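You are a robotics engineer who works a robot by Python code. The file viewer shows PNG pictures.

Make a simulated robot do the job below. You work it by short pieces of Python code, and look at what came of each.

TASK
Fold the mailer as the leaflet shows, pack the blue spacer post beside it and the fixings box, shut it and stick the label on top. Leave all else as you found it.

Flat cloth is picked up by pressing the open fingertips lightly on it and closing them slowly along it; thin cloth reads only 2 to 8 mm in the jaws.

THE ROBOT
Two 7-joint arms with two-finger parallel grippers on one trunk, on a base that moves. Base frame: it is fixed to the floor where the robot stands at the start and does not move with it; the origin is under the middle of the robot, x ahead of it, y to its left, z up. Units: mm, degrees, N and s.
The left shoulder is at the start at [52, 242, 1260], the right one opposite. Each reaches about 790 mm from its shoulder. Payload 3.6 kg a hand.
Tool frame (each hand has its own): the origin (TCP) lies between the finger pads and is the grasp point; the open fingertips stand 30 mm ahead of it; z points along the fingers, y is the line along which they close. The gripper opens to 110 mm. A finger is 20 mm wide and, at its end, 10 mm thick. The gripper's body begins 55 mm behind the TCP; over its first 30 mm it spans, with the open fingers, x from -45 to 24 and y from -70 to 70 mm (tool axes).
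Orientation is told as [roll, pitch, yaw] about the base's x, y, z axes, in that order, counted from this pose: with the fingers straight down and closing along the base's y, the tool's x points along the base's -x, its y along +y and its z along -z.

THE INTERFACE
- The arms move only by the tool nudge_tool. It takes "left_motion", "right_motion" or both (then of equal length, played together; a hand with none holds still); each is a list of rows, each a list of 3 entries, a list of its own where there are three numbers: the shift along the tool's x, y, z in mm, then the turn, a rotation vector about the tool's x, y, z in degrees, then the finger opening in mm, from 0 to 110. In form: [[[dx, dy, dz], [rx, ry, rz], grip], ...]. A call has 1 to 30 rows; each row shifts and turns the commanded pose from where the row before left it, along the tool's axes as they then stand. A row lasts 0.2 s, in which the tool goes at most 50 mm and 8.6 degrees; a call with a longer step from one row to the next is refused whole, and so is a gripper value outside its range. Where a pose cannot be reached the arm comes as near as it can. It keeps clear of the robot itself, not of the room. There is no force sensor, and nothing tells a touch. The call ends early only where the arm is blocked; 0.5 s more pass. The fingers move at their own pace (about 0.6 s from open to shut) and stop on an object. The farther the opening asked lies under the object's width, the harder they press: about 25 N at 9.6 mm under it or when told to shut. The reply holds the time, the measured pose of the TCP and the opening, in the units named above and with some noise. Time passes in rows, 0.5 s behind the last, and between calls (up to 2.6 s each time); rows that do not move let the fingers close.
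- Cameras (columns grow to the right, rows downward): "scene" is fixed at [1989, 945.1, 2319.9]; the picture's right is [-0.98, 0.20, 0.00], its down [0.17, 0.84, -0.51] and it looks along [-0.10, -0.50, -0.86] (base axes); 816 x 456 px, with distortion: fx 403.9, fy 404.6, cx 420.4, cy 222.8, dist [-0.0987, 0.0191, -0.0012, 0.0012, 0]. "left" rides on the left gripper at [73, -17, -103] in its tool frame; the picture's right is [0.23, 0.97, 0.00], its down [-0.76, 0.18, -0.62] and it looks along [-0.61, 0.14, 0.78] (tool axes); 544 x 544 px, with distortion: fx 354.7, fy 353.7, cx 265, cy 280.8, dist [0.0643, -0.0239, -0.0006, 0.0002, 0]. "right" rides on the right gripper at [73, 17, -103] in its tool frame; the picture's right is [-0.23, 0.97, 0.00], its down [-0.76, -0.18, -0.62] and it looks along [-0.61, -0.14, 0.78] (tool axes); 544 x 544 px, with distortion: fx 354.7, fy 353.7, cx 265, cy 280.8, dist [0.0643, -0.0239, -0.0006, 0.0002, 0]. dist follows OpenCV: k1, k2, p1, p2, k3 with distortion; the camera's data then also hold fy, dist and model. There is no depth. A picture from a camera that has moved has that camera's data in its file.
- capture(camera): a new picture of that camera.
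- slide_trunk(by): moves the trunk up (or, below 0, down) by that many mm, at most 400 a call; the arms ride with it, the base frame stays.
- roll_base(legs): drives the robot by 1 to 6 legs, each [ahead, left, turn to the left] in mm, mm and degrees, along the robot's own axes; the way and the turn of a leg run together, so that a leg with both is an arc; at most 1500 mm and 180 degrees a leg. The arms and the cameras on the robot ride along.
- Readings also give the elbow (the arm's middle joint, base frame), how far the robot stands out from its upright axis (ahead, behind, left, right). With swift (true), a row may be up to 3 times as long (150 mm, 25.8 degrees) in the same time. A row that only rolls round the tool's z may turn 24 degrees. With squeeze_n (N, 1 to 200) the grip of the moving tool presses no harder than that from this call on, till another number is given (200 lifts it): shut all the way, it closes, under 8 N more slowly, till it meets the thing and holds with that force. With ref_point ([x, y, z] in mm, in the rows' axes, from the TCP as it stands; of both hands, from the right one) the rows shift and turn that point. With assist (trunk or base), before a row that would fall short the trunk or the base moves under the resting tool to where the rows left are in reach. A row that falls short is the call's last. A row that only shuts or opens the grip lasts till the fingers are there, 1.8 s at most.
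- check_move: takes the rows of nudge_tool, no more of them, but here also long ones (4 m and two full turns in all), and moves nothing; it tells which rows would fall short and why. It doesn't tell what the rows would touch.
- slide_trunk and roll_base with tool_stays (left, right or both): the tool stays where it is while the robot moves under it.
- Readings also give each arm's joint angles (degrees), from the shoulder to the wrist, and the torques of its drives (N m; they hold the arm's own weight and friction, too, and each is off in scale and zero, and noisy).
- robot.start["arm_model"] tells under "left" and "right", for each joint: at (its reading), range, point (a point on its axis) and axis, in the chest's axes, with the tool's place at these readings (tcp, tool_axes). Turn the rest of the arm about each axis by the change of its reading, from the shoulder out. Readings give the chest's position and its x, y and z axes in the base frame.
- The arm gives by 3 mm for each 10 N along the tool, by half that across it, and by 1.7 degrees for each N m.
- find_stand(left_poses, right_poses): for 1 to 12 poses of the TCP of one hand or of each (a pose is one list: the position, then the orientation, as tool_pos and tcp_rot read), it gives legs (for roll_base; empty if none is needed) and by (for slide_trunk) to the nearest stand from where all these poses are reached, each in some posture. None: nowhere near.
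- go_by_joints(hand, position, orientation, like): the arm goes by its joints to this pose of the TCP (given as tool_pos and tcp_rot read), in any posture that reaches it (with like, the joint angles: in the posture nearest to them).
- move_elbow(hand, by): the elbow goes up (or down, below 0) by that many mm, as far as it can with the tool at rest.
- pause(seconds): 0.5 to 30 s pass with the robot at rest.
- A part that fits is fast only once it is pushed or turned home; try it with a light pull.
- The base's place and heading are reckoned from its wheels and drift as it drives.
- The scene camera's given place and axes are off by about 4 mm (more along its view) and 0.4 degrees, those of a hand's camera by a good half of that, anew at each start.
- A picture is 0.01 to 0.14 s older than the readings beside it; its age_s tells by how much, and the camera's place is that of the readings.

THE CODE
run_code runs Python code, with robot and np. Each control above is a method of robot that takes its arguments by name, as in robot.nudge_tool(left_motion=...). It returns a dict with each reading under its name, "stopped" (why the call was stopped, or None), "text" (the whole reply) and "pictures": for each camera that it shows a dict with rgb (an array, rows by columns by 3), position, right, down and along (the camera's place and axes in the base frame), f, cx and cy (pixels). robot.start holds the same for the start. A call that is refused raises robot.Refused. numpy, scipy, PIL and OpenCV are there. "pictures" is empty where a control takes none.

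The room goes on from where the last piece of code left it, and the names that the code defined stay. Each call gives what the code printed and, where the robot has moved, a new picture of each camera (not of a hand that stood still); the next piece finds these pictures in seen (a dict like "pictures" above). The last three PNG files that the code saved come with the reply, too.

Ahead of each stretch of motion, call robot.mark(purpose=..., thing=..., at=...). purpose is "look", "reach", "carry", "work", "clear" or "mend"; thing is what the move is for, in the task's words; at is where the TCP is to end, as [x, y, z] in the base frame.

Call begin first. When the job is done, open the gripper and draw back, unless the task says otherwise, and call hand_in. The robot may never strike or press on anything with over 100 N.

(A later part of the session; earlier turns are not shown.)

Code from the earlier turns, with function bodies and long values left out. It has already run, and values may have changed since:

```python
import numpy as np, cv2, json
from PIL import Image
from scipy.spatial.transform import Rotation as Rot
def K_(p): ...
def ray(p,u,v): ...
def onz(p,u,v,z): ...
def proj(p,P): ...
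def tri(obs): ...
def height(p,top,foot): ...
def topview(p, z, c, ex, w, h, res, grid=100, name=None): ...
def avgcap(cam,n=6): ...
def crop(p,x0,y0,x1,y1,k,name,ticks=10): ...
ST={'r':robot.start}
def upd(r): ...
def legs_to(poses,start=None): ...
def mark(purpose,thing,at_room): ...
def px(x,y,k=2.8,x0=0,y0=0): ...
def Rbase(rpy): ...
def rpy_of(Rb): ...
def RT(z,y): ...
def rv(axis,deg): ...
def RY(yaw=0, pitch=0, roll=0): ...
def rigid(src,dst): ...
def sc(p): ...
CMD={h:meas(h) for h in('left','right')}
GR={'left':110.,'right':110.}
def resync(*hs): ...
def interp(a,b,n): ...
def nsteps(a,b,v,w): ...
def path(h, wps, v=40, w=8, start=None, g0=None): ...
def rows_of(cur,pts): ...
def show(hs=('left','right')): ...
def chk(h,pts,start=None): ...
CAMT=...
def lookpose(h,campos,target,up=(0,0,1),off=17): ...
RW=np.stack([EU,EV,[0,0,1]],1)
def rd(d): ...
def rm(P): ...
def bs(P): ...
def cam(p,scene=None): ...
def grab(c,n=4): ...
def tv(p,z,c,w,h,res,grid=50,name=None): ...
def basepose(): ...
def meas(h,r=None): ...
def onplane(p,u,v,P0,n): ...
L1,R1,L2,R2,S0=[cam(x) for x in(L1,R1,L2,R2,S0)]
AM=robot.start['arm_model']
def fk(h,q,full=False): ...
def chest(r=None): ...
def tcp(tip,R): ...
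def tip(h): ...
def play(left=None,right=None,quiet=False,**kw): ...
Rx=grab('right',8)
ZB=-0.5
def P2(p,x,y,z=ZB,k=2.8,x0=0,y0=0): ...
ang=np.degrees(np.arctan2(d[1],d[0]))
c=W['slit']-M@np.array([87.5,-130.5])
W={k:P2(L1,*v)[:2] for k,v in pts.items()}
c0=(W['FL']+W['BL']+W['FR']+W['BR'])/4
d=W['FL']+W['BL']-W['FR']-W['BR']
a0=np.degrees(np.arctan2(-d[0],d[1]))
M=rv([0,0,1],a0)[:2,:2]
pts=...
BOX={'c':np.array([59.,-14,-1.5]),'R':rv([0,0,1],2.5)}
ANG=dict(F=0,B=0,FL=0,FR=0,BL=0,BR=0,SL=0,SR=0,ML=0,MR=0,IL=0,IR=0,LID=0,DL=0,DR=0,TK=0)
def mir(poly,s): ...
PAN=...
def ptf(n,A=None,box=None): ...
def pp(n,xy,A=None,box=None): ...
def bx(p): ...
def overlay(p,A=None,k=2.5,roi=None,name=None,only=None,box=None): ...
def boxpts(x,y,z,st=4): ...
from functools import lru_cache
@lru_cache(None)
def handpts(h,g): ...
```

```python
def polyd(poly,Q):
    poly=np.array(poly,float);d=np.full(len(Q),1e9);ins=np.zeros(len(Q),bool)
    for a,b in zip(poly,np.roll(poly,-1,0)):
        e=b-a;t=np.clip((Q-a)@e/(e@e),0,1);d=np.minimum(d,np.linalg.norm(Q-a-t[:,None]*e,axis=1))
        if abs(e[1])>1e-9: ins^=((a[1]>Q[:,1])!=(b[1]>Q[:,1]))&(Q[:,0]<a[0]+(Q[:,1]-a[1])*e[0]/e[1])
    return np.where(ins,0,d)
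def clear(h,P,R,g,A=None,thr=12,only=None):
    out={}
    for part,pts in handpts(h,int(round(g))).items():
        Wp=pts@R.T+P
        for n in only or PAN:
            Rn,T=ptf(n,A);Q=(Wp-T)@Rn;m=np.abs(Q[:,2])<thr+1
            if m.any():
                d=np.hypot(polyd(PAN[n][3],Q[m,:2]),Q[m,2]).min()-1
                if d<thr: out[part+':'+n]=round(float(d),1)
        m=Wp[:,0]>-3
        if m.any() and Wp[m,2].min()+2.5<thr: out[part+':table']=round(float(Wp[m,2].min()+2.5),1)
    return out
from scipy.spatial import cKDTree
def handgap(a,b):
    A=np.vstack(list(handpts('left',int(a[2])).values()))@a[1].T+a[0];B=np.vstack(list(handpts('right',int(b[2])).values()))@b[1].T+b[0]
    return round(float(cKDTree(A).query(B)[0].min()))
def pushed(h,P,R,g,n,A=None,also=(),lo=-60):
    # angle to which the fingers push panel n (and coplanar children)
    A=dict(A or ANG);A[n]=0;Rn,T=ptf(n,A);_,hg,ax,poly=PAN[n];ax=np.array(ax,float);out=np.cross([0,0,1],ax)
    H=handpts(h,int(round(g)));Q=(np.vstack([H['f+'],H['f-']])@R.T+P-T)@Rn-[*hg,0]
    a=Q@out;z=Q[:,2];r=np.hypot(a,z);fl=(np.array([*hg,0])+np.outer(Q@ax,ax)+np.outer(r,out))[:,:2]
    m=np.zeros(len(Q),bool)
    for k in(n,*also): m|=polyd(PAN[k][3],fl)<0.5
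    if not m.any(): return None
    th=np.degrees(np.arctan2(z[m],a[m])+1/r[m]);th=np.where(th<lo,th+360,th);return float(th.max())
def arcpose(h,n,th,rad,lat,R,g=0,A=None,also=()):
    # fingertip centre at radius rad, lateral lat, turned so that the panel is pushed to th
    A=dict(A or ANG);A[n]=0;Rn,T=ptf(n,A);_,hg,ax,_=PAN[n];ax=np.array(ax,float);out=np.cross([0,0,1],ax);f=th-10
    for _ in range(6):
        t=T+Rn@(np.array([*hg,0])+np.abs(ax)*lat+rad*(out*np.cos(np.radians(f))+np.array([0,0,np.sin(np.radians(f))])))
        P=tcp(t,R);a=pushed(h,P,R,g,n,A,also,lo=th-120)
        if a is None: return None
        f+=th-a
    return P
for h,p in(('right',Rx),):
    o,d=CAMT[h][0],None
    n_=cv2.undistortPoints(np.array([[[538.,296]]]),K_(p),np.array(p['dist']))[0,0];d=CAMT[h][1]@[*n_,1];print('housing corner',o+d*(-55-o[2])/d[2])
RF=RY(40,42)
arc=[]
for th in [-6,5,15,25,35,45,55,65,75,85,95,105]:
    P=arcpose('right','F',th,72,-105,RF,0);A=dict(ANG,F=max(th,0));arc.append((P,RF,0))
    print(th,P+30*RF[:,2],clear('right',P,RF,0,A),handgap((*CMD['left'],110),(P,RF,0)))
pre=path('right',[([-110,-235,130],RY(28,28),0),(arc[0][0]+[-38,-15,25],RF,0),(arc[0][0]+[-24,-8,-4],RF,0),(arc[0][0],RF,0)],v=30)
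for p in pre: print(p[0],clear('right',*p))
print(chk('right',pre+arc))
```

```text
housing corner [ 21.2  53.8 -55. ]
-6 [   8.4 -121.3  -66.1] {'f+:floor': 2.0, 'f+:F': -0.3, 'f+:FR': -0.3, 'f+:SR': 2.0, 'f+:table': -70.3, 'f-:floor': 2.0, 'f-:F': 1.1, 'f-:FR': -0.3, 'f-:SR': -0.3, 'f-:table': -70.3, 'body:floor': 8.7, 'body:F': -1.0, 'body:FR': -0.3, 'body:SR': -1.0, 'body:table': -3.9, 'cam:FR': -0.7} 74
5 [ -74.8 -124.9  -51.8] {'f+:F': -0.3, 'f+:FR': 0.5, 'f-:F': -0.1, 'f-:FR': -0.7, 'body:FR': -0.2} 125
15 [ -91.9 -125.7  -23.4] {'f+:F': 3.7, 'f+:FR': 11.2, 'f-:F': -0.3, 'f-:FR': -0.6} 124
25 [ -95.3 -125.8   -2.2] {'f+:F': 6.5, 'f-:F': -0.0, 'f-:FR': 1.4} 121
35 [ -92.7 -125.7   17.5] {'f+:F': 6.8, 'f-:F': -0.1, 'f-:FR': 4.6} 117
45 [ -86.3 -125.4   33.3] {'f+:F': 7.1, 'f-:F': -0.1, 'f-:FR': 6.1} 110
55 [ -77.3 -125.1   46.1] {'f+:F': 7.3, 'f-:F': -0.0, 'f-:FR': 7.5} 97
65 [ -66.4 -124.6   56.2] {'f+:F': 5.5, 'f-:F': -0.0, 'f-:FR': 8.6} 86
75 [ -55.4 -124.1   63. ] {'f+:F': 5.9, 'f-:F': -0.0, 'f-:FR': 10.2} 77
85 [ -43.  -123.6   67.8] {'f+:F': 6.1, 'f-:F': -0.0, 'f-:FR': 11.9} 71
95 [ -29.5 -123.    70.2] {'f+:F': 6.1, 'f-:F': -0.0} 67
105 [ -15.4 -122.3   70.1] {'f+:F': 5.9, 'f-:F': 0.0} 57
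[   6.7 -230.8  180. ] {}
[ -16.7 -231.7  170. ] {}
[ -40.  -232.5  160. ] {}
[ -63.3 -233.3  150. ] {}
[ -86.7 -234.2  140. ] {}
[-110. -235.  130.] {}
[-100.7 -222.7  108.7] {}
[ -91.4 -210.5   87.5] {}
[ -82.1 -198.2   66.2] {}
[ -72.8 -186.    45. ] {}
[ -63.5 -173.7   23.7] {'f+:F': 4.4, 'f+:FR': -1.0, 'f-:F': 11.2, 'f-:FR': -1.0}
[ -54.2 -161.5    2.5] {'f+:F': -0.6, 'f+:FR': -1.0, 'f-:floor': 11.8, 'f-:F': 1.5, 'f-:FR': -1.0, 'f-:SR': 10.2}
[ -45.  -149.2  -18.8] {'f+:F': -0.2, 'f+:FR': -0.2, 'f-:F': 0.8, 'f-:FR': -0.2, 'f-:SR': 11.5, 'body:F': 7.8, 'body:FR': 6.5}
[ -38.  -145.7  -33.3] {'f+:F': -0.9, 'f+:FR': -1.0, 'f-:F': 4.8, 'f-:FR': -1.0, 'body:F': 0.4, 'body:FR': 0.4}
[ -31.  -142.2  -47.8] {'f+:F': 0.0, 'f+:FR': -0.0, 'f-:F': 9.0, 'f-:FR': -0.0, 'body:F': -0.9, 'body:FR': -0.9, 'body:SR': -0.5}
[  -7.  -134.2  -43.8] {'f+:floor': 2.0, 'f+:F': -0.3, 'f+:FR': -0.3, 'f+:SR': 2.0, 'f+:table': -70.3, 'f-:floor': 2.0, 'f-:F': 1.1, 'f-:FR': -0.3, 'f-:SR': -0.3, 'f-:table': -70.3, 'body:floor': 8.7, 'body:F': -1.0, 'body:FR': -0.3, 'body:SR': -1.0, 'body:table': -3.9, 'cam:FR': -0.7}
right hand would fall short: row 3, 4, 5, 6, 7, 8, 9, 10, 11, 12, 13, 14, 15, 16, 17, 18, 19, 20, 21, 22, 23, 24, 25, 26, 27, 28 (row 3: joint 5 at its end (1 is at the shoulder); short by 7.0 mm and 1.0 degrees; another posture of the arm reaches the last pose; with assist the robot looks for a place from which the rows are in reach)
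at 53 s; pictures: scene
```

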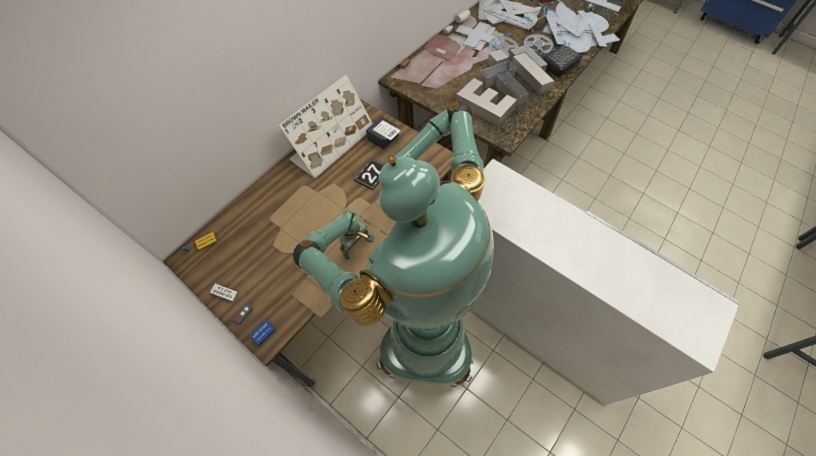

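```python
AMn={h:dict(p=np.array(m['point']),a=np.array(m['axis'])/np.linalg.norm(m['axis'],axis=1)[:,None],at=np.array(m['at']),rg=np.array(m['range']),tcp=np.array(m['tcp']),Rt=(lambda u:u[0]@u[2])(np.linalg.svd(np.array(m['tool_axes']).T))) for h,m in AM.items()}
def rod(a,t):
    x,y,z=a;Kx=np.array([[0,-z,y],[z,0,-x],[-y,x,0]]);return np.eye(3)+np.sin(t)*Kx+(1-np.cos(t))*Kx@Kx
def fk2(h,q):
    m=AMn[h];R=np.eye(3);T=np.zeros(3);pts=np.zeros((7,3));axs=np.zeros((7,3));dq=np.radians(q-m['at'])
    for i in range(7):
        p=m['p'][i];a=m['a'][i];pts[i]=R@p+T;axs[i]=R@a;Ri=rod(a,dq[i]);T=T+R@(p-Ri@p);R=R@Ri
    return R@m['tcp']+T,R@m['Rt'],pts,axs
def ikstep(h,q,P,R,it=25,ns=0.0,qref=None):
    m=AMn[h];q=np.array(q,float)
    for k in range(it):
        p,Rt,pts,axs=fk2(h,q);e=np.r_[(P-p)/200,Rot.from_matrix(R@Rt.T).as_rotvec()]
        J=np.vstack([np.cross(axs,p-pts).T/200,axs.T]);Ji=J.T@np.linalg.inv(J@J.T+1e-4*np.eye(6));dq=Ji@e
        if ns:
            lo=q-m['rg'][:,0];hi=m['rg'][:,1]-q;g=np.clip(30-lo,0,30)/30-np.clip(30-hi,0,30)/30
            dq+=(np.eye(7)-Ji@J)@g*ns*(k<it-4)
        elif np.abs(e).max()<1e-3: break
        n=np.abs(dq).max();dq*=min(1,0.3/max(n,1e-9));q=np.clip(q+np.degrees(dq),m['rg'][:,0],m['rg'][:,1])
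    p,Rt,pts,axs=fk2(h,q)
    return q,np.linalg.norm(P-p)+200*Rot.from_matrix(R@Rt.T).magnitude(),pts
def stance(X,Y,Zc):
    pit=np.degrees(np.arcsin(np.interp(Zc,[280,479,678],[0.167,0.0891,0.0111])));dx=np.interp(Zc,[280,479,678],[61,33,3.5])
    return np.array([X+dx,Y,Zc]),rv([0,1,0],pit)
def swivel(h,P,R,st=None,q0=None,n=14):
    # all postures along the self-motion: (elbow, q, margin)
    c,C=st or chest();Pc=C.T@(np.array(P,float)-c);Rc=C.T@R;out=[];rng=np.random.default_rng(0);m=AMn[h]
    for i in range(n):
        s_=np.array(q0 if q0 is not None else m['at'],float)+(rng.normal(0,1,7)*[25,20,25,20,50,25,70] if i else 0)
        q,e,pts=ikstep(h,np.clip(s_,m['rg'][:,0],m['rg'][:,1]),Pc,Rc,40)
        if e<2: out.append((c+C@pts[3],q,np.minimum(q-m['rg'][:,0],m['rg'][:,1]-q).min()))
    return sorted(out,key=lambda x:x[0][2])
def follow(h,pts,st=None,q0=None,verbose=False):
    c,C=st or chest();q=np.array(q0 if q0 is not None else ST['r'][h+'_joint angles'],float);m=AMn[h];res=[]
    for P,R,*_ in pts:
        q,e,p=ikstep(h,q,C.T@(P-c),C.T@R,10,0.03);mg=np.minimum(q-m['rg'][:,0],m['rg'][:,1]-q);res.append((e,mg.min(),int(mg.argmin())+1,c+C@p[3],q))
        if verbose: print(P,'e',round(e,1),'elb',c+C@p[3],'q',q.round())
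    return res
def summ(res):
    i=int(np.argmin([r[1] for r in res]));E=np.array([r[3] for r in res])
    return f"maxerr {max(r[0] for r in res):.1f} margin {res[i][1]:.0f} (j{res[i][2]}) elbY {E[:,1].min():.0f}..{E[:,1].max():.0f} elbZ {E[:,2].min():.0f}..{E[:,2].max():.0f} qend {res[-1][4].round()}"
tests={'R fw start a':('right',[-100,-120,-15],RY(40,42)),'R fw start b':('right',[-100,-120,-15],RY(0,35)),'R fw start c':('right',[-100,-120,-15],RY(0,35,25)),
 'R fw grip+90':('right',[-28,-80,60],RY(90)),'R fw grip-90':('right',[-28,-80,60],RY(-90)),
 'L dust':('left',[290,170,5],RY(-55,45)),'L dust2':('left',[290,170,5],RY(0,20,-40)),'R dust':('right',[290,-195,5],RY(55,45)),
 'L back up':('left',[120,165,170],RY(-100,65)),'L side':('left',[40,270,5],RY(-90,45)),'L side2':('left',[40,270,5],RY(0,0,-45)),'L press':('left',[59,40,0],RY(0)),'R roll':('right',[59,-140,20],RY(0))}
for st in [(-338,0,510),(-430,-30,450),(-480,-30,400)]:
    print('STANCE',st)
    for k,(h,t,R) in tests.items():
        q0=ST['r'][h+'_joint angles'];pts=path(h,[(tcp(t,R),R,0)],v=30,w=6)
        start=(CMD[h][0],CMD[h][1])
        c,C=stance(*st);q0=ikstep(h,AMn[h]['at'],C.T@(CMD[h][0]-c),C.T@CMD[h][1],40)[0]
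        print(' ',k,summ(follow(h,pts,stance(*st),q0)))
```

```text
STANCE (-338, 0, 510)
  R fw start a maxerr 337.0 margin 0 (j5) elbY -490..-150 elbZ 402..467 qend [  82.  -14. -147.  134. -164.   93.  -51.]
  R fw start b maxerr 205.3 margin 0 (j5) elbY -484..-105 elbZ 417..472 qend [  80.  -23. -147.  121. -164.   93.  -22.]
  R fw start c maxerr 434.8 margin 0 (j5) elbY -492..-378 elbZ 359..466 qend [  69.   29. -147.  139. -164.   87.  -63.]
  R fw grip+90 maxerr 1.5 margin 0 (j7) elbY -482..-275 elbZ 473..488 qend [  95.   10. -139.  112. -127.   54. -172.]
  R fw grip-90 maxerr 0.0 margin 13 (j5) elbY -483..-355 elbZ 369..475 qend [  67.   26. -106.  112. -151.   90.  -23.]
  L dust maxerr 371.0 margin 0 (j7) elbY 247..348 elbZ 315..372 qend [  53.   15.  -61.   25.  -79.   46. -172.]
  L dust2 maxerr 237.9 margin 0 (j7) elbY 253..334 elbZ 326..351 qend [  56.   14.  -64.   19.  -80.   59. -172.]
  R dust maxerr 381.9 margin 0 (j7) elbY -487..-315 elbZ 316..472 qend [  52.   18.  -60.   25.  -78.   48. -172.]
  L back up maxerr 463.7 margin 0 (j7) elbY 251..455 elbZ 318..451 qend [  41.   40.  -46.   71.  -87.   94. -172.]
  L side maxerr 47.4 margin 0 (j3) elbY 254..454 elbZ 353..447 qend [  79.   46. -146.   74. -155.  -45. -135.]
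  L side2 maxerr 136.0 margin 0 (j7) elbY 269..479 elbZ 330..362 qend [  30.   54.  -60.   74.  -81.   64. -172.]
  L press maxerr 0.0 margin 29 (j5) elbY 255..281 elbZ 355..361 qend [  68.   12. -109.   80. -135.   74. -122.]
  R roll maxerr 0.0 margin 21 (j4) elbY -472..-371 elbZ 388..467 qend [  72.   29. -111.   94. -135.   72. -125.]
STANCE (-430, -30, 450)
  R fw start a maxerr 316.0 margin 0 (j5) elbY -490..-427 elbZ 338..434 qend [  77.   34. -137.  133. -164.   75. -100.]
  R fw start b maxerr 111.3 margin 0 (j5) elbY -481..-166 elbZ 396..444 qend [  95.  -17. -147.  121. -164.   84.  -33.]
  R fw start c maxerr 291.0 margin 0 (j5) elbY -495..-465 elbZ 302..432 qend [  63.   43. -120.  132. -164.   71.  -84.]
  R fw grip+90 maxerr 77.6 margin 0 (j7) elbY -474..-259 elbZ 447..514 qend [ 110.    1. -142.  100.  -91.   44. -172.]
  R fw grip-90 maxerr 0.0 margin 22 (j5) elbY -476..-356 elbZ 336..443 qend [  74.   21.  -96.  100. -142.   97.  -37.]
  L dust maxerr 440.4 margin 0 (j7) elbY 226..291 elbZ 294..341 qend [  65.   10.  -65.    9.  -76.   56. -172.]
  L dust2 maxerr 321.5 margin 0 (j7) elbY 217..272 elbZ 304..330 qend [  70.    6.  -72.    2.  -76.   73. -172.]
  R dust maxerr 397.3 margin 0 (j7) elbY -479..-294 elbZ 295..436 qend [  64.   13.  -69.   21.  -77.   51. -172.]
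  L back up maxerr 509.1 margin 0 (j7) elbY 232..406 elbZ 299..386 qend [  63.   32.  -55.   43.  -89.  110. -172.]
  L side maxerr 473.5 margin 0 (j7) elbY 236..444 elbZ 285..390 qend [  45.   49.  -60.   61.  -85.   80. -172.]
  L side2 maxerr 152.9 margin 0 (j7) elbY 249..436 elbZ 293..331 qend [  47.   50.  -64.   61.  -83.   79. -172.]
  L press maxerr 0.0 margin 32 (j2) elbY 235..261 elbZ 337..341 qend [  77.   14. -105.   73. -125.   78. -139.]
  R roll maxerr 0.0 margin 25 (j7) elbY -465..-360 elbZ 358..435 qend [  80.   22. -105.   80. -124.   79. -140.]
STANCE (-480, -30, 400)
  R fw start a maxerr 195.5 margin 0 (j5) elbY -488..-476 elbZ 273..409 qend [  68.   46. -113.  130. -164.   64. -122.]
  R fw start b maxerr 56.1 margin 0 (j5) elbY -470..-221 elbZ 362..411 qend [ 104.   -6. -147.  124. -164.   80.  -44.]
  R fw start c maxerr 190.8 margin 0 (j5) elbY -493..-477 elbZ 257..406 qend [  61.   48. -106.  130. -164.   65.  -97.]
  R fw grip+90 maxerr 131.5 margin 0 (j7) elbY -461..-292 elbZ 421..481 qend [ 112.    8. -132.   95.  -90.   58. -172.]
  R fw grip-90 maxerr 0.0 margin 19 (j7) elbY -462..-351 elbZ 316..418 qend [  81.   20.  -92.   95. -137.  102.  -46.]
  L dust maxerr 452.6 margin 0 (j7) elbY 211..266 elbZ 273..315 qend [  72.   12.  -73.   22.  -77.   59. -169.]
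  L dust2 maxerr 302.5 margin 0 (j7) elbY 187..264 elbZ 283..309 qend [  74.   15.  -76.   19.  -75.   69. -167.]
  R dust maxerr 429.2 margin 0 (j7) elbY -464..-291 elbZ 281..409 qend [  73.    9.  -74.   17.  -76.   60. -172.]
  L back up maxerr 568.8 margin 0 (j7) elbY 219..387 elbZ 282..352 qend [  80.   19.  -66.   11.  -92.  127. -172.]
  L side maxerr 469.9 margin 0 (j7) elbY 225..436 elbZ 259..353 qend [  57.   48.  -64.   57.  -85.   86. -172.]
  L side2 maxerr 150.5 margin 0 (j7) elbY 236..427 elbZ 265..310 qend [  59.   48.  -68.   56.  -84.   86. -172.]
  L press maxerr 0.0 margin 24 (j7) elbY 222..248 elbZ 316..321 qend [  84.   12. -104.   66. -119.   83. -148.]
  R roll maxerr 0.0 margin 15 (j7) elbY -451..-346 elbZ 341..411 qend [  88.   19. -106.   73. -117.   83. -148.]
at 53 s; pictures: none, as the robot has not moved
```

```python
def allsol(h,P,R,st=None,n=40,seed=0):
    c,C=st or chest();Pc=C.T@(np.array(P,float)-c);Rc=C.T@R;out=[];rng=np.random.default_rng(seed);m=AMn[h]
    for i in range(n):
        s_=np.r_[m['at'][:4]+rng.normal(0,1,4)*[25,20,30,20]-[15,10,-15,20],rng.uniform(-150,150,3)]
        q,e,pts=ikstep(h,np.clip(s_,m['rg'][:,0],m['rg'][:,1]),Pc,Rc,40)
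        if e<2: out.append((c+C@pts[3],q,np.minimum(q-m['rg'][:,0],m['rg'][:,1]-q).min()))
    return out
def showsol(h,P,R,st=None,n=40):
    S=allsol(h,P,R,st,n)
    for sg in(1,-1):
        T=sorted([x for x in S if x[1][5]*sg>0],key=lambda x:x[0][2])
        for x in ([T[0],T[len(T)//2],T[-1]] if len(T)>2 else T): print('    ',x[0].round(),x[1].round())
st=stance(-400,-30,430)
tests['R press']=('right',[59,-60,0],RY(0))
for k,(h,t,R) in tests.items():
    print(k);showsol(h,tcp(t,R),R,st,30)
```

```text
R fw start a
     [-306. -484.  200.] [  12.   48.  -69.  129.  157.   60. -152.]
     [-142. -463.  280.] [  64.   42. -128.  129.  143.   71. -109.]
     [ -79. -406.  320.] [  79.   28. -147.  129.  139.   78.  -91.]
     [-455. -372.  154.] [-22.  21. -26. 129.  27. -62.   9.]
     [-270. -490.  215.] [ 24.  50. -82. 129.   7. -62.  71.]
     [-231. -491.  233.] [ 36.  50. -96. 129.   5. -64.  82.]
R fw start b
     [-432. -320.  132.] [ -15.   13.  -44.  126.  123.   91. -163.]
     [-123. -382.  232.] [  57.   25. -118.  126.  142.  119. -105.]
     [ -45. -280.  325.] [  81.    5. -144.  126.  164.  110.  -67.]
     [-458. -291.  138.] [-20.   7. -38. 126.  -6. -86.  62.]
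     [-215. -409.  176.] [  33.   31.  -93.  126.   29. -117.  131.]
     [ -40. -255.  341.] [  85.   -0. -147.  126.   56. -107. -172.]
R fw start c
     [-296. -485.  203.] [  15.   48.  -73.  129.  155.   61. -117.]
     [-120. -447.  291.] [  69.   38. -134.  129.  141.   74.  -72.]
     [ -78. -403.  319.] [  79.   28. -147.  129.  139.   80.  -60.]
     [-499. -266.  158.] [-29.   0. -12. 129.  34. -68.  14.]
     [-291. -486.  205.] [ 17.  48. -75. 129.   8. -62.  97.]
     [-282. -488.  209.] [ 19.  49. -77. 129.   7. -62. 100.]
R fw grip+90
     [ -81. -364.  279.] [  66.   23.  -84.  109. -156.  114.  137.]
     [ -56. -363.  334.] [  79.   22.  -99.  109. -140.   98.  150.]
     [ -37. -344.  398.] [  93.   18. -115.  109. -125.   79.  162.]
     [-172. -304.  166.] [  36.   10.  -50.  109.  107. -164.   45.]
     [ -50. -360.  351.] [  83.   22. -103.  109.   99.  -93.   29.]
     [ -34. -333.  420.] [  97.   16. -120.  109.  101.  -73.   25.]
R fw grip-90
     [-165. -310.  171.] [ 37.  11. -52. 109. 145. 159. -97.]
     [ -55. -362.  338.] [  80.   22. -100.  109. -139.   96.  -29.]
     [ -32. -294.  475.] [ 109.    8. -133.  109. -106.   55.   -8.]
     [ -54. -362.  339.] [  80.   22. -100.  109.   99.  -96. -151.]
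     [ -48. -358.  357.] [  84.   21. -105.  109.   99.  -91. -151.]
     [ -48. -226.  529.] [ 120.   -6. -147.  109.  113.  -33. -168.]
L dust
L dust2
R dust
L back up
     [-134.  384.  268.] [  53.   37.  -37.   63. -102.  113.   55.]
     [-95. 405. 402.] [  94.   43. -122.   63.  -29.   86.   39.]
     [-75. 378. 438.] [ 104.   35. -147.   63.   -8.   88.   26.]
     [-130.  321.  224.] [  47.   21.   -4.   63.  143. -142.  -29.]
     [-127.  408.  309.] [ 64.  44. -63.  63. 164. -99. -64.]
     [-75. 378. 438.] [ 104.   35. -147.   63. -136.  -88. -102.]
L side
     [-217.  293.  152.] [ 25.  13.  24.  75. 164. 151.  13.]
     [-177.  466.  348.] [  73.   59. -109.   75.  -49.   60.   52.]
     [-129.  441.  395.] [  94.   50. -147.   75.  -13.   54.   33.]
     [-232.  326.  157.] [  23.   20.   15.   75.  111. -137.  -47.]
     [-234.  447.  250.] [ 31.  52. -38.  75. 130. -86. -69.]
     [-176.  466.  350.] [  74.   59. -110.   75.  164.  -60.  -96.]
L side2
     [-242.  428.  224.] [  25.   46.  -24.   75. -114.   96.  148.]
     [-134.  444.  391.] [  93.   51. -144.   75.  -16.   54.  125.]
     [-129.  441.  395.] [  94.   50. -147.   75.  -13.   54.  123.]
     [-245.  416.  211.] [  23.   43.  -18.   75.  122. -101.   29.]
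     [-194.  469.  326.] [ 62.  60. -91.  75. 153. -65.   2.]
     [-175.  466.  350.] [  74.   59. -110.   75.  164.  -59.   -6.]
L press
     [-214.  113.  159.] [ 26. -17. -12.  85. 115. 138. 141.]
     [-33. 257. 389.] [  92.   13. -125.   85. -109.   64. -123.]
     [-28. 203. 443.] [ 103.    1. -145.   85.  -83.   44. -121.]
     [-142.  245.  188.] [  42.   10.  -50.   85.   78. -126.   93.]
     [-40. 271. 364.] [  87.   16. -116.   85.  102.  -71.   93.]
     [-29. 195. 448.] [ 104.   -0. -147.   85.  122.  -41.   80.]
R roll
     [-210. -200.  152.] [ 26. -12. -11.  91. 111. 149. 130.]
     [ -42. -360.  399.] [  94.   21. -122.   91. -112.   67. -126.]
     [ -31. -293.  468.] [ 108.    7. -147.   91.  -82.   41. -122.]
     [-144. -341.  194.] [  43.   17.  -49.   91.   85. -130.   96.]
     [ -48. -372.  376.] [  89.   23. -115.   91.  102.  -74.   92.]
     [ -31. -293.  468.] [ 108.    7. -147.   91.  119.  -41.   79.]
R press
     [-213. -146.  171.] [ 27. -23. -12.  80. 114. 133. 147.]
     [ -31. -283.  382.] [  91.    6. -123.   80. -108.   65. -123.]
     [ -28. -249.  421.] [  99.   -1. -137.   80.  -89.   52. -121.]
     [-135. -273.  192.] [  44.    4.  -52.   80.   76. -125.   95.]
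     [ -36. -296.  358.] [  85.    9. -115.   80.  104.  -73.   95.]
     [ -32. -219.  444.] [ 104.   -7. -147.   80.  129.  -42.   79.]
at 53 s; pictures: none, as the robot has not moved
```

```python
def frame2(n,th,A=None):
    A=dict(A or ANG);A[n]=th;Rn,T=ptf(n,A);_,hg,ax,_=PAN[n];ax=np.array(ax,float);out=np.cross([0,0,1],ax)
    return T+Rn@[*hg,0],Rn@out,Rn@np.abs(ax),Rn[:,2]
def ride(h,n,th,a,lat,R,g=0,A=None,also=(),fy=0,parts=('f+','f-')):
    # tip point (tool y=fy) at distance a along the panel, lateral lat; shifted along the normal till the fingers just touch the outer face
    o,e,l,nr=frame2(n,th,A);A=dict(A or ANG);A[n]=th;Rn,T=ptf(n,A)
    P=tcp(o+e*a+l*lat,R)-fy*R[:,1];H=handpts(h,int(round(g)));Q=(np.vstack([H[k] for k in parts])@R.T+P-T)@Rn
    m=np.zeros(len(Q),bool)
    for k in(n,*also): m|=polyd(PAN[k][3],Q[:,:2])<0.3
    return P-nr*(Q[m,2].max()+1)
RF=RY(35,42)
def fwarc(ths): return [(ride('right','F',th,np.interp(th,[0,30,60],[84,74,68]),-100,RF),RF,0) for th in ths]
ths=[-4,5,15,25,35,45,55,65,75,85,95,105]
arc=fwarc(ths)
for th,p in zip(ths,arc): print(th,p[0]+30*RF[:,2],clear('right',*p,dict(ANG,F=max(th,0)),thr=8),handgap((*CMD['left'],110),p))
P0=arc[0][0]+[-28,-12,28];print(P0,clear('right',P0,RF,0,thr=25))
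def pose_b(P,R): return [float(x) for x in np.r_[bs(P),rpy_of(RW@R)]]
print(robot.find_stand(right_poses=[pose_b(P0,RF)]+[pose_b(p[0],RF) for p in arc[::2]])['text'])
showsol('right',P0,RF,None,40)
```

```text
-4 [-105.  -121.3  -39.9] {'f-:F': 2.4} 136
5 [-107.9 -121.4  -21.9] {'f+:F': 5.1, 'f-:F': 0.0} 132
15 [-106.7 -121.3   -6.8] {'f+:F': 6.3, 'f-:F': -0.0} 127
25 [-102.  -121.1    9.1] {'f+:F': 5.6, 'f-:F': -0.0} 121
35 [ -95.7 -120.8   22.7] {'f+:F': 6.3, 'f-:F': 0.0} 115
45 [ -86.8 -120.5   35.6] {'f+:F': 6.1, 'f-:F': 0.0} 105
55 [ -76.1 -120.    45.9] {'f+:F': 6.0, 'f-:F': 0.0} 93
65 [ -65.3 -119.5   54.1] {'f+:F': 4.9, 'f-:F': -0.0} 82
75 [ -54.6 -119.1   60.6] {'f+:F': 5.2, 'f-:F': 0.0} 74
85 [ -42.6 -118.5   65.1] {'f+:F': 5.4, 'f-:F': -0.0} 67
95 [ -29.6 -118.    67.3] {'f+:F': 5.4, 'f-:F': -0.0} 60
105 [ -16.1 -117.4   66.9] {'f+:F': 5.2, 'f-:F': -0.0} 49
[-149.4 -144.8   10.4] {'f+:F': 16.2, 'f-:F': 11.0, 'f-:FR': 20.0}
legs: []
by: 0.0
     [-506. -279.  280.] [ -44.    9.  -10.  118. -164.   38.  131.]
     [-217. -462.  302.] [  27.   51. -110.  118.  123.   64. -107.]
     [-103. -400.  318.] [  54.   34. -147.  118.  119.   85.  -91.]
     [-443. -394.  281.] [-35.  33. -31. 118.  -1. -33.  25.]
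     [-300. -466.  293.] [  1.  52. -78. 118. -24. -50.  85.]
     [-164. -443.  309.] [  42.   45. -129.  118.  -19.  -73.  121.]
at 53 s; pictures: scene
```

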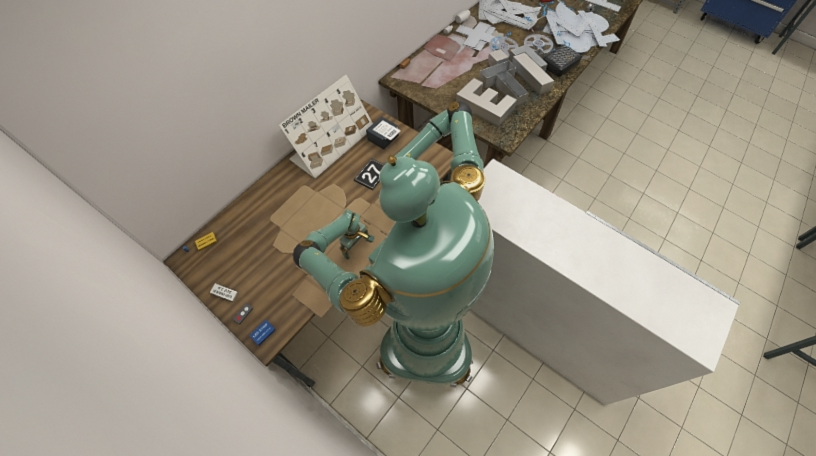

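```python
def jpreview(h,q1,n=10,q0=None):
    c,C=chest();q0=np.array(q0 if q0 is not None else ST['r'][h+'_joint angles'])
    for t in np.linspace(0,1,n):
        p,R,pts,_=fk2(h,q0+(np.array(q1)-q0)*t);P=c+C@p;R=C@R
        Wp=np.vstack(list(handpts(h,int(GR[h])).values()))@R.T+P
        print(P.round(),'z',R[:,2],'box',Wp.min(0).round(),Wp.max(0).round(),'elb',(c+C@pts[3]).round())
def solve(h,P,R,q0):
    c,C=chest();q,e,p=ikstep(h,q0,C.T@(np.array(P,float)-c),C.T@R,40);return q,e,c+C@p[3]
PA=np.array([-105,-200,120.])
q1,e,el=solve('right',PA,RF,[50,50,-110,125,10,-65,90]);print(q1,e,el)
jpreview('right',q1)
pts=path('right',[(P0,RF,0),(arc[0][0]+[-12,-3,3],RF,0)],start=(PA,RF),v=30)+arc
print(summ(follow('right',pts,None,q1)))
```

```text
[  44.2   71.3 -113.4  139.8  -11.5  -57.    95.8] 0.008089218581409102 [-221.4 -524.6  403.6]
[  28. -229.  188.] z [ 0.2  0.  -1. ] box [ -91. -305.  157.] [  76. -157.  428.] elb [ -96. -481.  500.]
[ -24. -186.  171.] z [-0.   0.3 -1. ] box [-114. -295.  123.] [  33. -114.  408.] elb [-105. -487.  481.]
[ -66. -146.  172.] z [-0.1  0.5 -0.8] box [-123. -307.  123.] [ 22. -82. 391.] elb [-116. -492.  464.]
[ -92. -113.  185.] z [-0.1  0.7 -0.7] box [-164. -314.  156.] [ -8. -71. 372.] elb [-129. -498.  448.]
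[-99. -92. 200.] z [-0.1  0.9 -0.5] box [-167. -316.  148.] [-15. -49. 354.] elb [-143. -503.  435.]
[-93. -86. 207.] z [ 0.1  0.9 -0.4] box [-169. -317.  138.] [ -3. -31. 341.] elb [-158. -508.  424.]
[-82. -95. 202.] z [ 0.3  0.9 -0.4] box [-193. -320.  130.] [-20. -44. 333.] elb [-173. -512.  416.]
[ -74. -119.  182.] z [ 0.4  0.8 -0.5] box [-220. -324.  117.] [ -9. -90. 329.] elb [-189. -517.  409.]
[ -81. -156.  152.] z [ 0.5  0.6 -0.6] box [-244. -326.  106.] [  -9. -102.  328.] elb [-205. -521.  405.]
[-105. -200.  120.] z [ 0.5  0.4 -0.7] box [-266. -327.   91.] [ -45. -131.  326.] elb [-221. -525.  404.]
maxerr 0.0 margin 8 (j4) elbY -514..-441 elbZ 290..382 qend [  49.   52. -108.  127.    5.  -62.   94.]
at 53 s; pictures: none, as the robot has not moved
```

```python
def goj(h,P,R,like):
    b=pose_b(np.array(P,float),R)
    r=upd(robot.go_by_joints(hand=h,position=b[:3],orientation=b[3:],like=[float(x) for x in like]))
    CMD[h]=(np.array(P,float),R);ex={k:v for k,v in r.items() if k not in robot.start and 'allow a turn' not in k}
    if ex: print('EXTRA',ex)
    show()
PA=np.array([-85,-235,110.])
q1,e,el=solve('right',PA,RF,[50,55,-110,125,0,-60,90]);print(q1,e,el)
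mark('reach','mailer front wall',arc[0][0])
goj('right',PA,RF,q1)
pre=path('right',[([-140,-175,60],RF,0),(P0,RF,0),(arc[0][0]+[-14,-3,3],RF,0),(arc[0][0],RF,0)],v=28)
print([clear('right',*p,thr=8) for p in pre]);print(chk('right',pre+arc))
```

```text
[  47.3   76.2 -113.1  134.9  -15.1  -45.    94.7] 0.0087549345559922 [-233.1 -534.3  426.1]
left pos [ 61.6 -15.   30. ] err [ 1.6 -0.   5.5] rerr [-0.1 -0.4  0.3] w 109.7 elb [ -7.3 214.6 381.9] q [73.0, -0.9, -119.2, 70.2, -121.4, 66.8, -117.1] tq [7.44, -2.79, 2.11, 2.09, 0.35, -0.62, -0.18]
right pos [ -84.5 -236.   109.2] err [ 0.5 -1.  -0.8] rerr [-0.  -0.1 -0.2] w 109.9 elb [-234.3 -532.9  422. ] q [41.9, 76.4, -107.5, 134.7, -14.7, -44.7, 93.2] tq [4.52, 6.51, 3.06, 4.17, -0.47, 0.09, 0.02]
[{}, {}, {}, {}, {}, {}, {}, {}, {}, {'f-:F': 2.4}]
every row is in reach
at 57 s; pictures: scene, right
```

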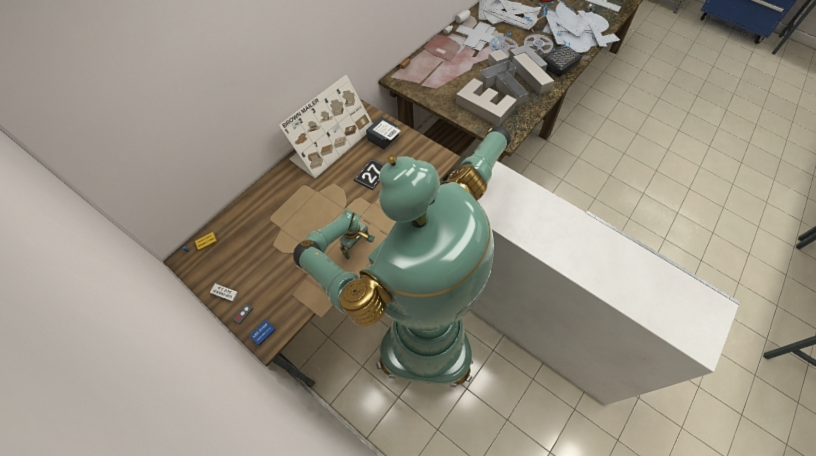

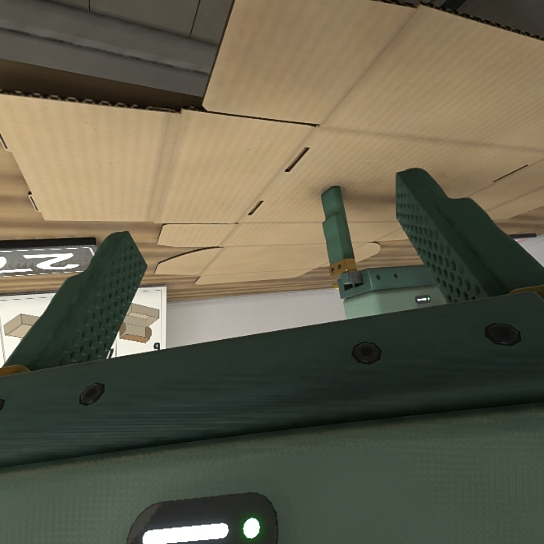

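```python
Ra=grab('right',4);overlay(Ra,k=2.8,roi=(0,0,544,340),name='a.png');crop(Ra,0,70,230,150,6,'b.png')
```

```text
at 57 s; pictures: a.png, b.png
```

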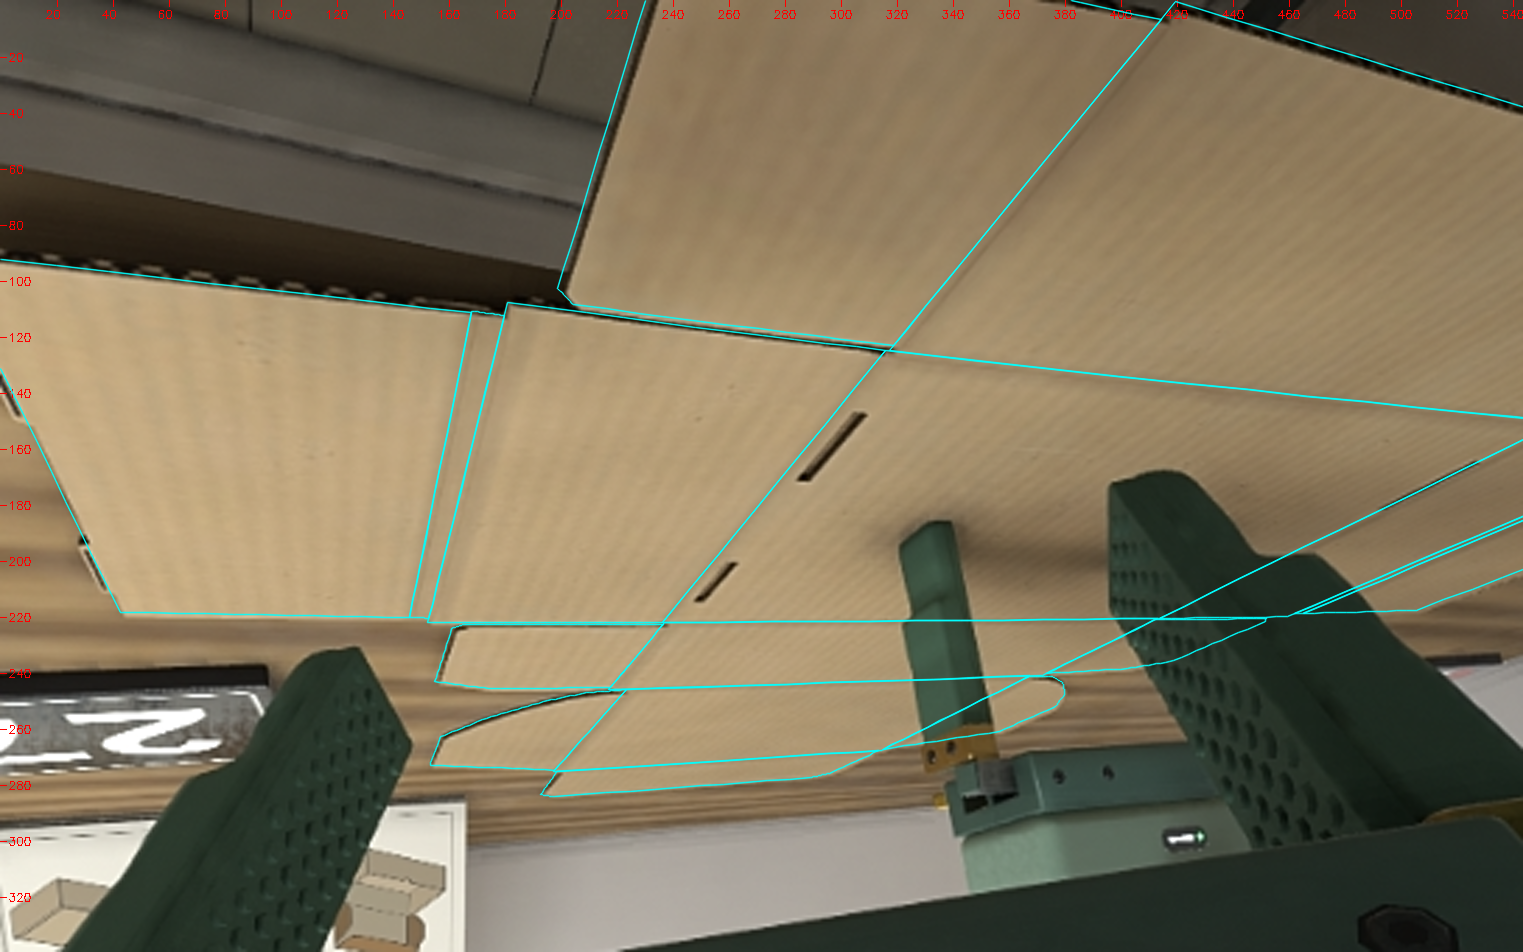

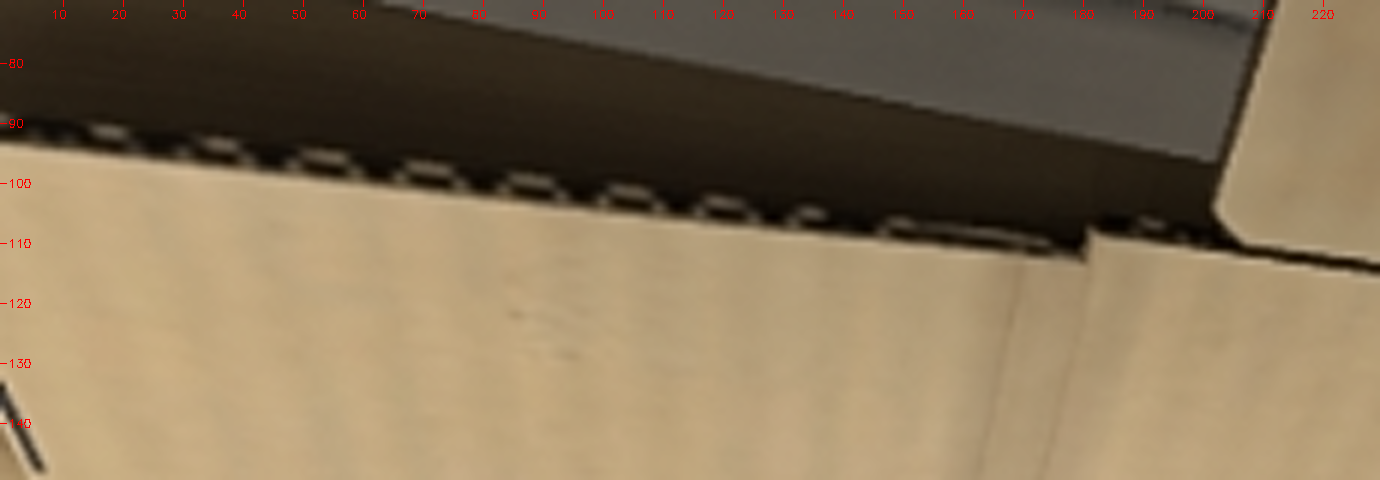

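```python
ok=play(right=pre)
if ok:
    mark('work','mailer front wall',arc[-1][0])
    arc=fwarc(np.arange(3,111,7))
    ok=play(right=arc)
    Rb=grab('right',3);overlay(Rb,dict(ANG,F=108),name='a.png')
    Lb=grab('left',3);overlay(Lb,dict(ANG,F=108),name='b.png')
```

```text
STOPPED stopped in row 10 (right hand): the arm was blocked; the commanded pose is now the measured one
EXTRA {'stopped in row 10 (right hand)': 'the arm was blocked; the commanded pose is now the measured one'}
right pos [-142.1 -139.4   -4.9] err [-20.6  -6.7  12.7] rerr [-0.  -0.2 -0.3] w 0.1 elb [-216.2 -455.3  294.5] q [25.7, 48.5, -108.2, 114.4, -23.5, -61.9, 107.2] tq [4.63, 3.09, 2.04, 3.78, -0.72, -0.16, 0.01]
at 59 s; pictures: scene, right
```

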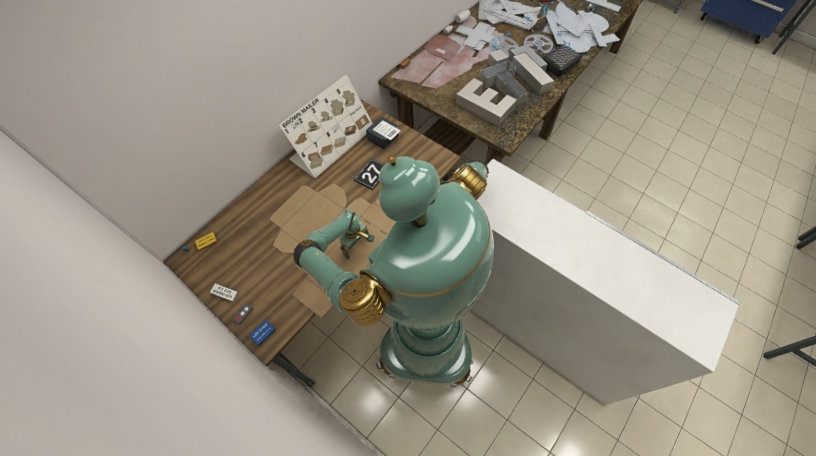

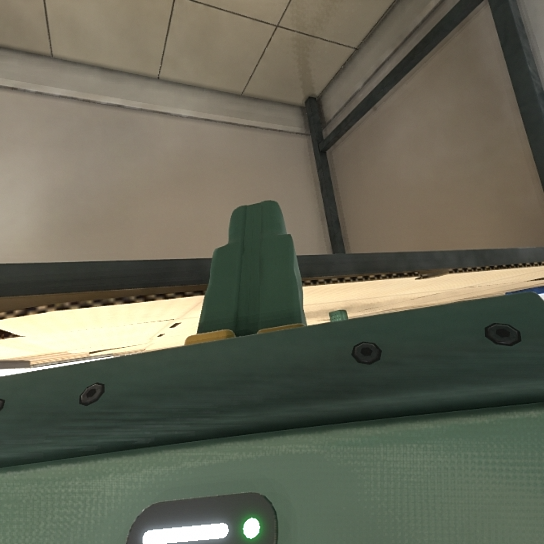

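```python
print(ST['r']['text'])
for uv in [(453,204),(493,159),(712.5,372)]: print('cab',onz(S0,*uv,940-783))
c,C=chest();p,R,pts_,axs=fk2('right',np.array(ST['r']['right_joint angles']));print((pts_@C.T+c))
print(clear('right',*meas('right'),0,thr=25))
Wp=handpts('right',0)['cam']@meas('right')[1].T+meas('right')[0];print(Wp.min(0),Wp.max(0),np.hypot(Wp[:,0]+338,Wp[:,1]).min())
Sx=grab('scene',6);crop(Sx,400,120,540,260,8,'a.png')
```

```text
time_s: 59.4
left_tool_pos: [2065.0, 114.5, 813.4]
left_tcp_rot: [-0.1, -0.4, -50.5]
left_width: 110.0
left_joint angles: [73.0, -1.0, -119.2, 70.0, -121.3, 66.7, -117.2]
left_joint torques: [13.83, -1.42, 4.6, 1.05, 0.02, -0.05, 0.01]
left_elbow: [2198.8, 311.8, 1164.6]
right_tool_pos: [1839.4, 194.1, 778.1]
right_tcp_rot: [-0.2, -42.2, -15.9]
right_width: 0.1
right_joint angles: [25.7, 48.5, -108.2, 114.4, -23.5, -61.9, 107.2]
right_joint torques: [4.63, 3.09, 2.04, 3.78, -0.72, -0.16, 0.01]
right_elbow: [1547.8, 51.8, 1077.5]
right joints allow a turn about the tool's z of: [220.0, -310.0]
trunk travel left (down, up): [-405.0, 358.0]
robot x, y, heading: [1823.4, 434.4, -51.0]
stands out: [456.0, 304.0, 305.0, 526.0]
chest position: [1842.2, 416.2, 1291.1]
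chest axes: [[0.63, -0.7734, -0.0695], [0.7753, 0.6316, -0.0004], [0.0443, -0.0536, 0.9976]]
stopped in row 10 (right hand): the arm was blocked; the commanded pose is now the measured one
cab [-190.2 -362.6  157. ]
cab [-191.8 -662.4  157. ]
cab [-1294.4  -358.3   157. ]
[[-293.1 -170.5  507. ]
 [-293.2 -238.5  507. ]
 [-270.3 -308.6  449.5]
 [-217.7 -454.   292.5]
 [-223.  -385.   225. ]
 [-247.3 -212.2  136.2]
 [-216.9 -191.2   95.4]]
{'f+:F': 17.7, 'f-:F': 11.5, 'f-:FR': 16.7}
[-291.  -230.4   -1.6] [-222.4 -165.9   54.5] 190.03105531567567
at 59 s; pictures: a.png
```

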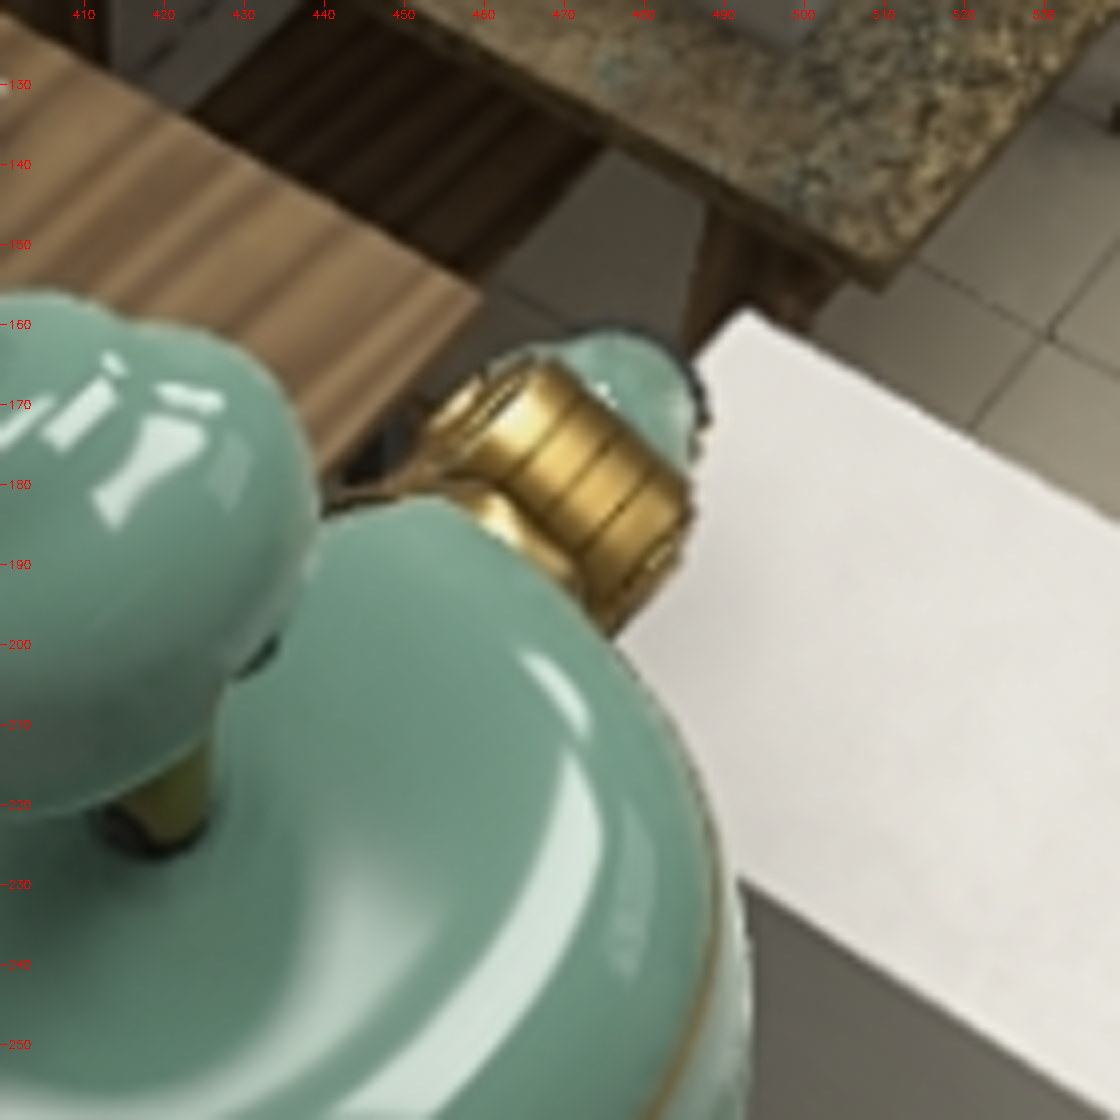

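```python
OBS={'cab':([-1300,-665,-783],[-188,-360,158]),'wall':([-2000,552,-783],[2000,900,2000]),'back':([680,-2000,-783],[900,2000,2000]),'table':([-3,-705,-45],[680,552,-2]),'leaf':([462,-590,0],[670,-165,275]),'disp':([315,-670,0],[475,-500,100])}
def boxd(P,b): return np.linalg.norm(np.maximum(np.maximum(np.array(b[0])-P,P-np.array(b[1])),0),axis=1)
def armpts(h,q,st=None):
    c,C=st or chest();p,R,pts,_=fk2(h,np.array(q,float));W=pts@C.T+c
    segs=[(W[1],W[3],55),(W[3],W[3],65),(W[3],W[4],52),(W[4],W[5],47),(W[5],W[6],47)]
    return np.vstack([np.linspace(a,b,8) for a,b,_ in segs]),np.repeat([s_[2] for s_ in segs],8)
def armclear(h,q,st=None,A=None,thr=40):
    P,r=armpts(h,q,st);out={}
    for k,b in OBS.items():
        d=(boxd(P,b)-r).min()
        if d<thr: out[k]=round(d)
    for n in ('LID','TK','DL','DR','IL','IR'):
        Rn,T=ptf(n,A);Q=(P-T)@Rn;d=(np.hypot(polyd(PAN[n][3],Q[:,:2]),Q[:,2])-r).min()
        if d<thr: out[n]=round(d)
    return out
def vet(h,pts,st=None,q0=None,A=None):
    res=follow(h,pts,st,q0);w={}
    for r_,p in zip(res,pts):
        for k,v in armclear(h,r_[4],st,A,60).items(): w[k]=min(v,w.get(k,999))
        Wp=np.vstack(list(handpts(h,int(p[2])).values()))[::5]@p[1].T+p[0]
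        for k,b in OBS.items():
            d=boxd(Wp,b).min()
            if d<30 and k!='table': w['hand:'+k]=min(round(d),w.get('hand:'+k,999))
    return summ(res)+' '+str(w)
resync();print(armclear('right',ST['r']['right_joint angles']))
RF=RY(25,30)
def fwarc(ths): return [(ride('right','F',th,np.interp(th,[0,30,60],[88,76,68]),-92,RF),RF,0) for th in ths]
ths=np.r_[-3,np.arange(4,111,7)];arc=fwarc(ths)
for th,p in zip(ths,arc): print(th,p[0]+30*RF[:,2],clear('right',*p,dict(ANG,F=max(th,0)),thr=5),handgap((*CMD['left'],110),p))
pre=path('right',[(arc[0][0]+[-16,0,6],RF,0),(arc[0][0],RF,0)],v=12,w=4)
print([clear('right',*p,thr=8) for p in pre]);print(chk('right',pre+arc));print(vet('right',pre+arc))
```

```text
{'cab': 1}
-3 [-110.  -113.5  -38.2] {'f-:F': 1.2} 118
4 [-112.1 -113.6  -24.9] {'f+:F': 4.8, 'f-:F': 0.0} 114
11 [-111.  -113.5  -11.9] {'f+:F': 4.1, 'f-:F': 0.0} 108
18 [-108.8 -113.4   -1.6] {'f+:F': 4.5, 'f-:F': 0.0} 103
25 [-105.3 -113.3    8.3] {'f+:F': 4.7, 'f-:F': 0.0} 98
32 [-100.7 -113.1   17.9] {'f+:F': 5.0, 'f-:F': -0.0} 93
39 [ -94.6 -112.8   28. ] {'f+:F': 4.3, 'f-:F': -0.1} 88
46 [ -88.1 -112.5   36.2] {'f+:F': 4.8, 'f-:F': 0.0} 81
53 [ -80.4 -112.2   43.4] {'f-:F': -0.0} 74
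60 [ -71.8 -111.8   49.3] {'f-:F': -0.0} 66
67 [ -63.4 -111.4   55.6] {'f+:F': 3.7, 'f-:F': -0.0} 59
74 [ -55.8 -111.1   60.1] {'f+:F': 3.7, 'f-:F': 0.0} 52
81 [ -47.8 -110.8   63.6] {'f+:F': 3.8, 'f-:F': 0.0} 44
88 [ -39.2 -110.4   66. ] {'f+:F': 3.8, 'f-:F': 0.0} 36
95 [ -30.3 -110.    67.3] {'f+:F': 3.8, 'f-:F': -0.0} 28
102 [ -21.  -109.6   67.4] {'f+:F': 3.7, 'f-:F': 0.0} 20
109 [ -11.8 -109.2   66.2] {'f+:F': 3.6, 'f-:F': 0.0} 12
[{}, {}, {}, {}, {'f-:F': 6.8}, {'f+:F': 6.2, 'f-:F': 1.2}]
every row is in reach
maxerr 0.0 margin 13 (j4) elbY -448..-424 elbZ 270..314 qend [ 41.  45. -91. 127.  33. -83.  92.] {'cab': 7}
at 59 s; pictures: scene
```

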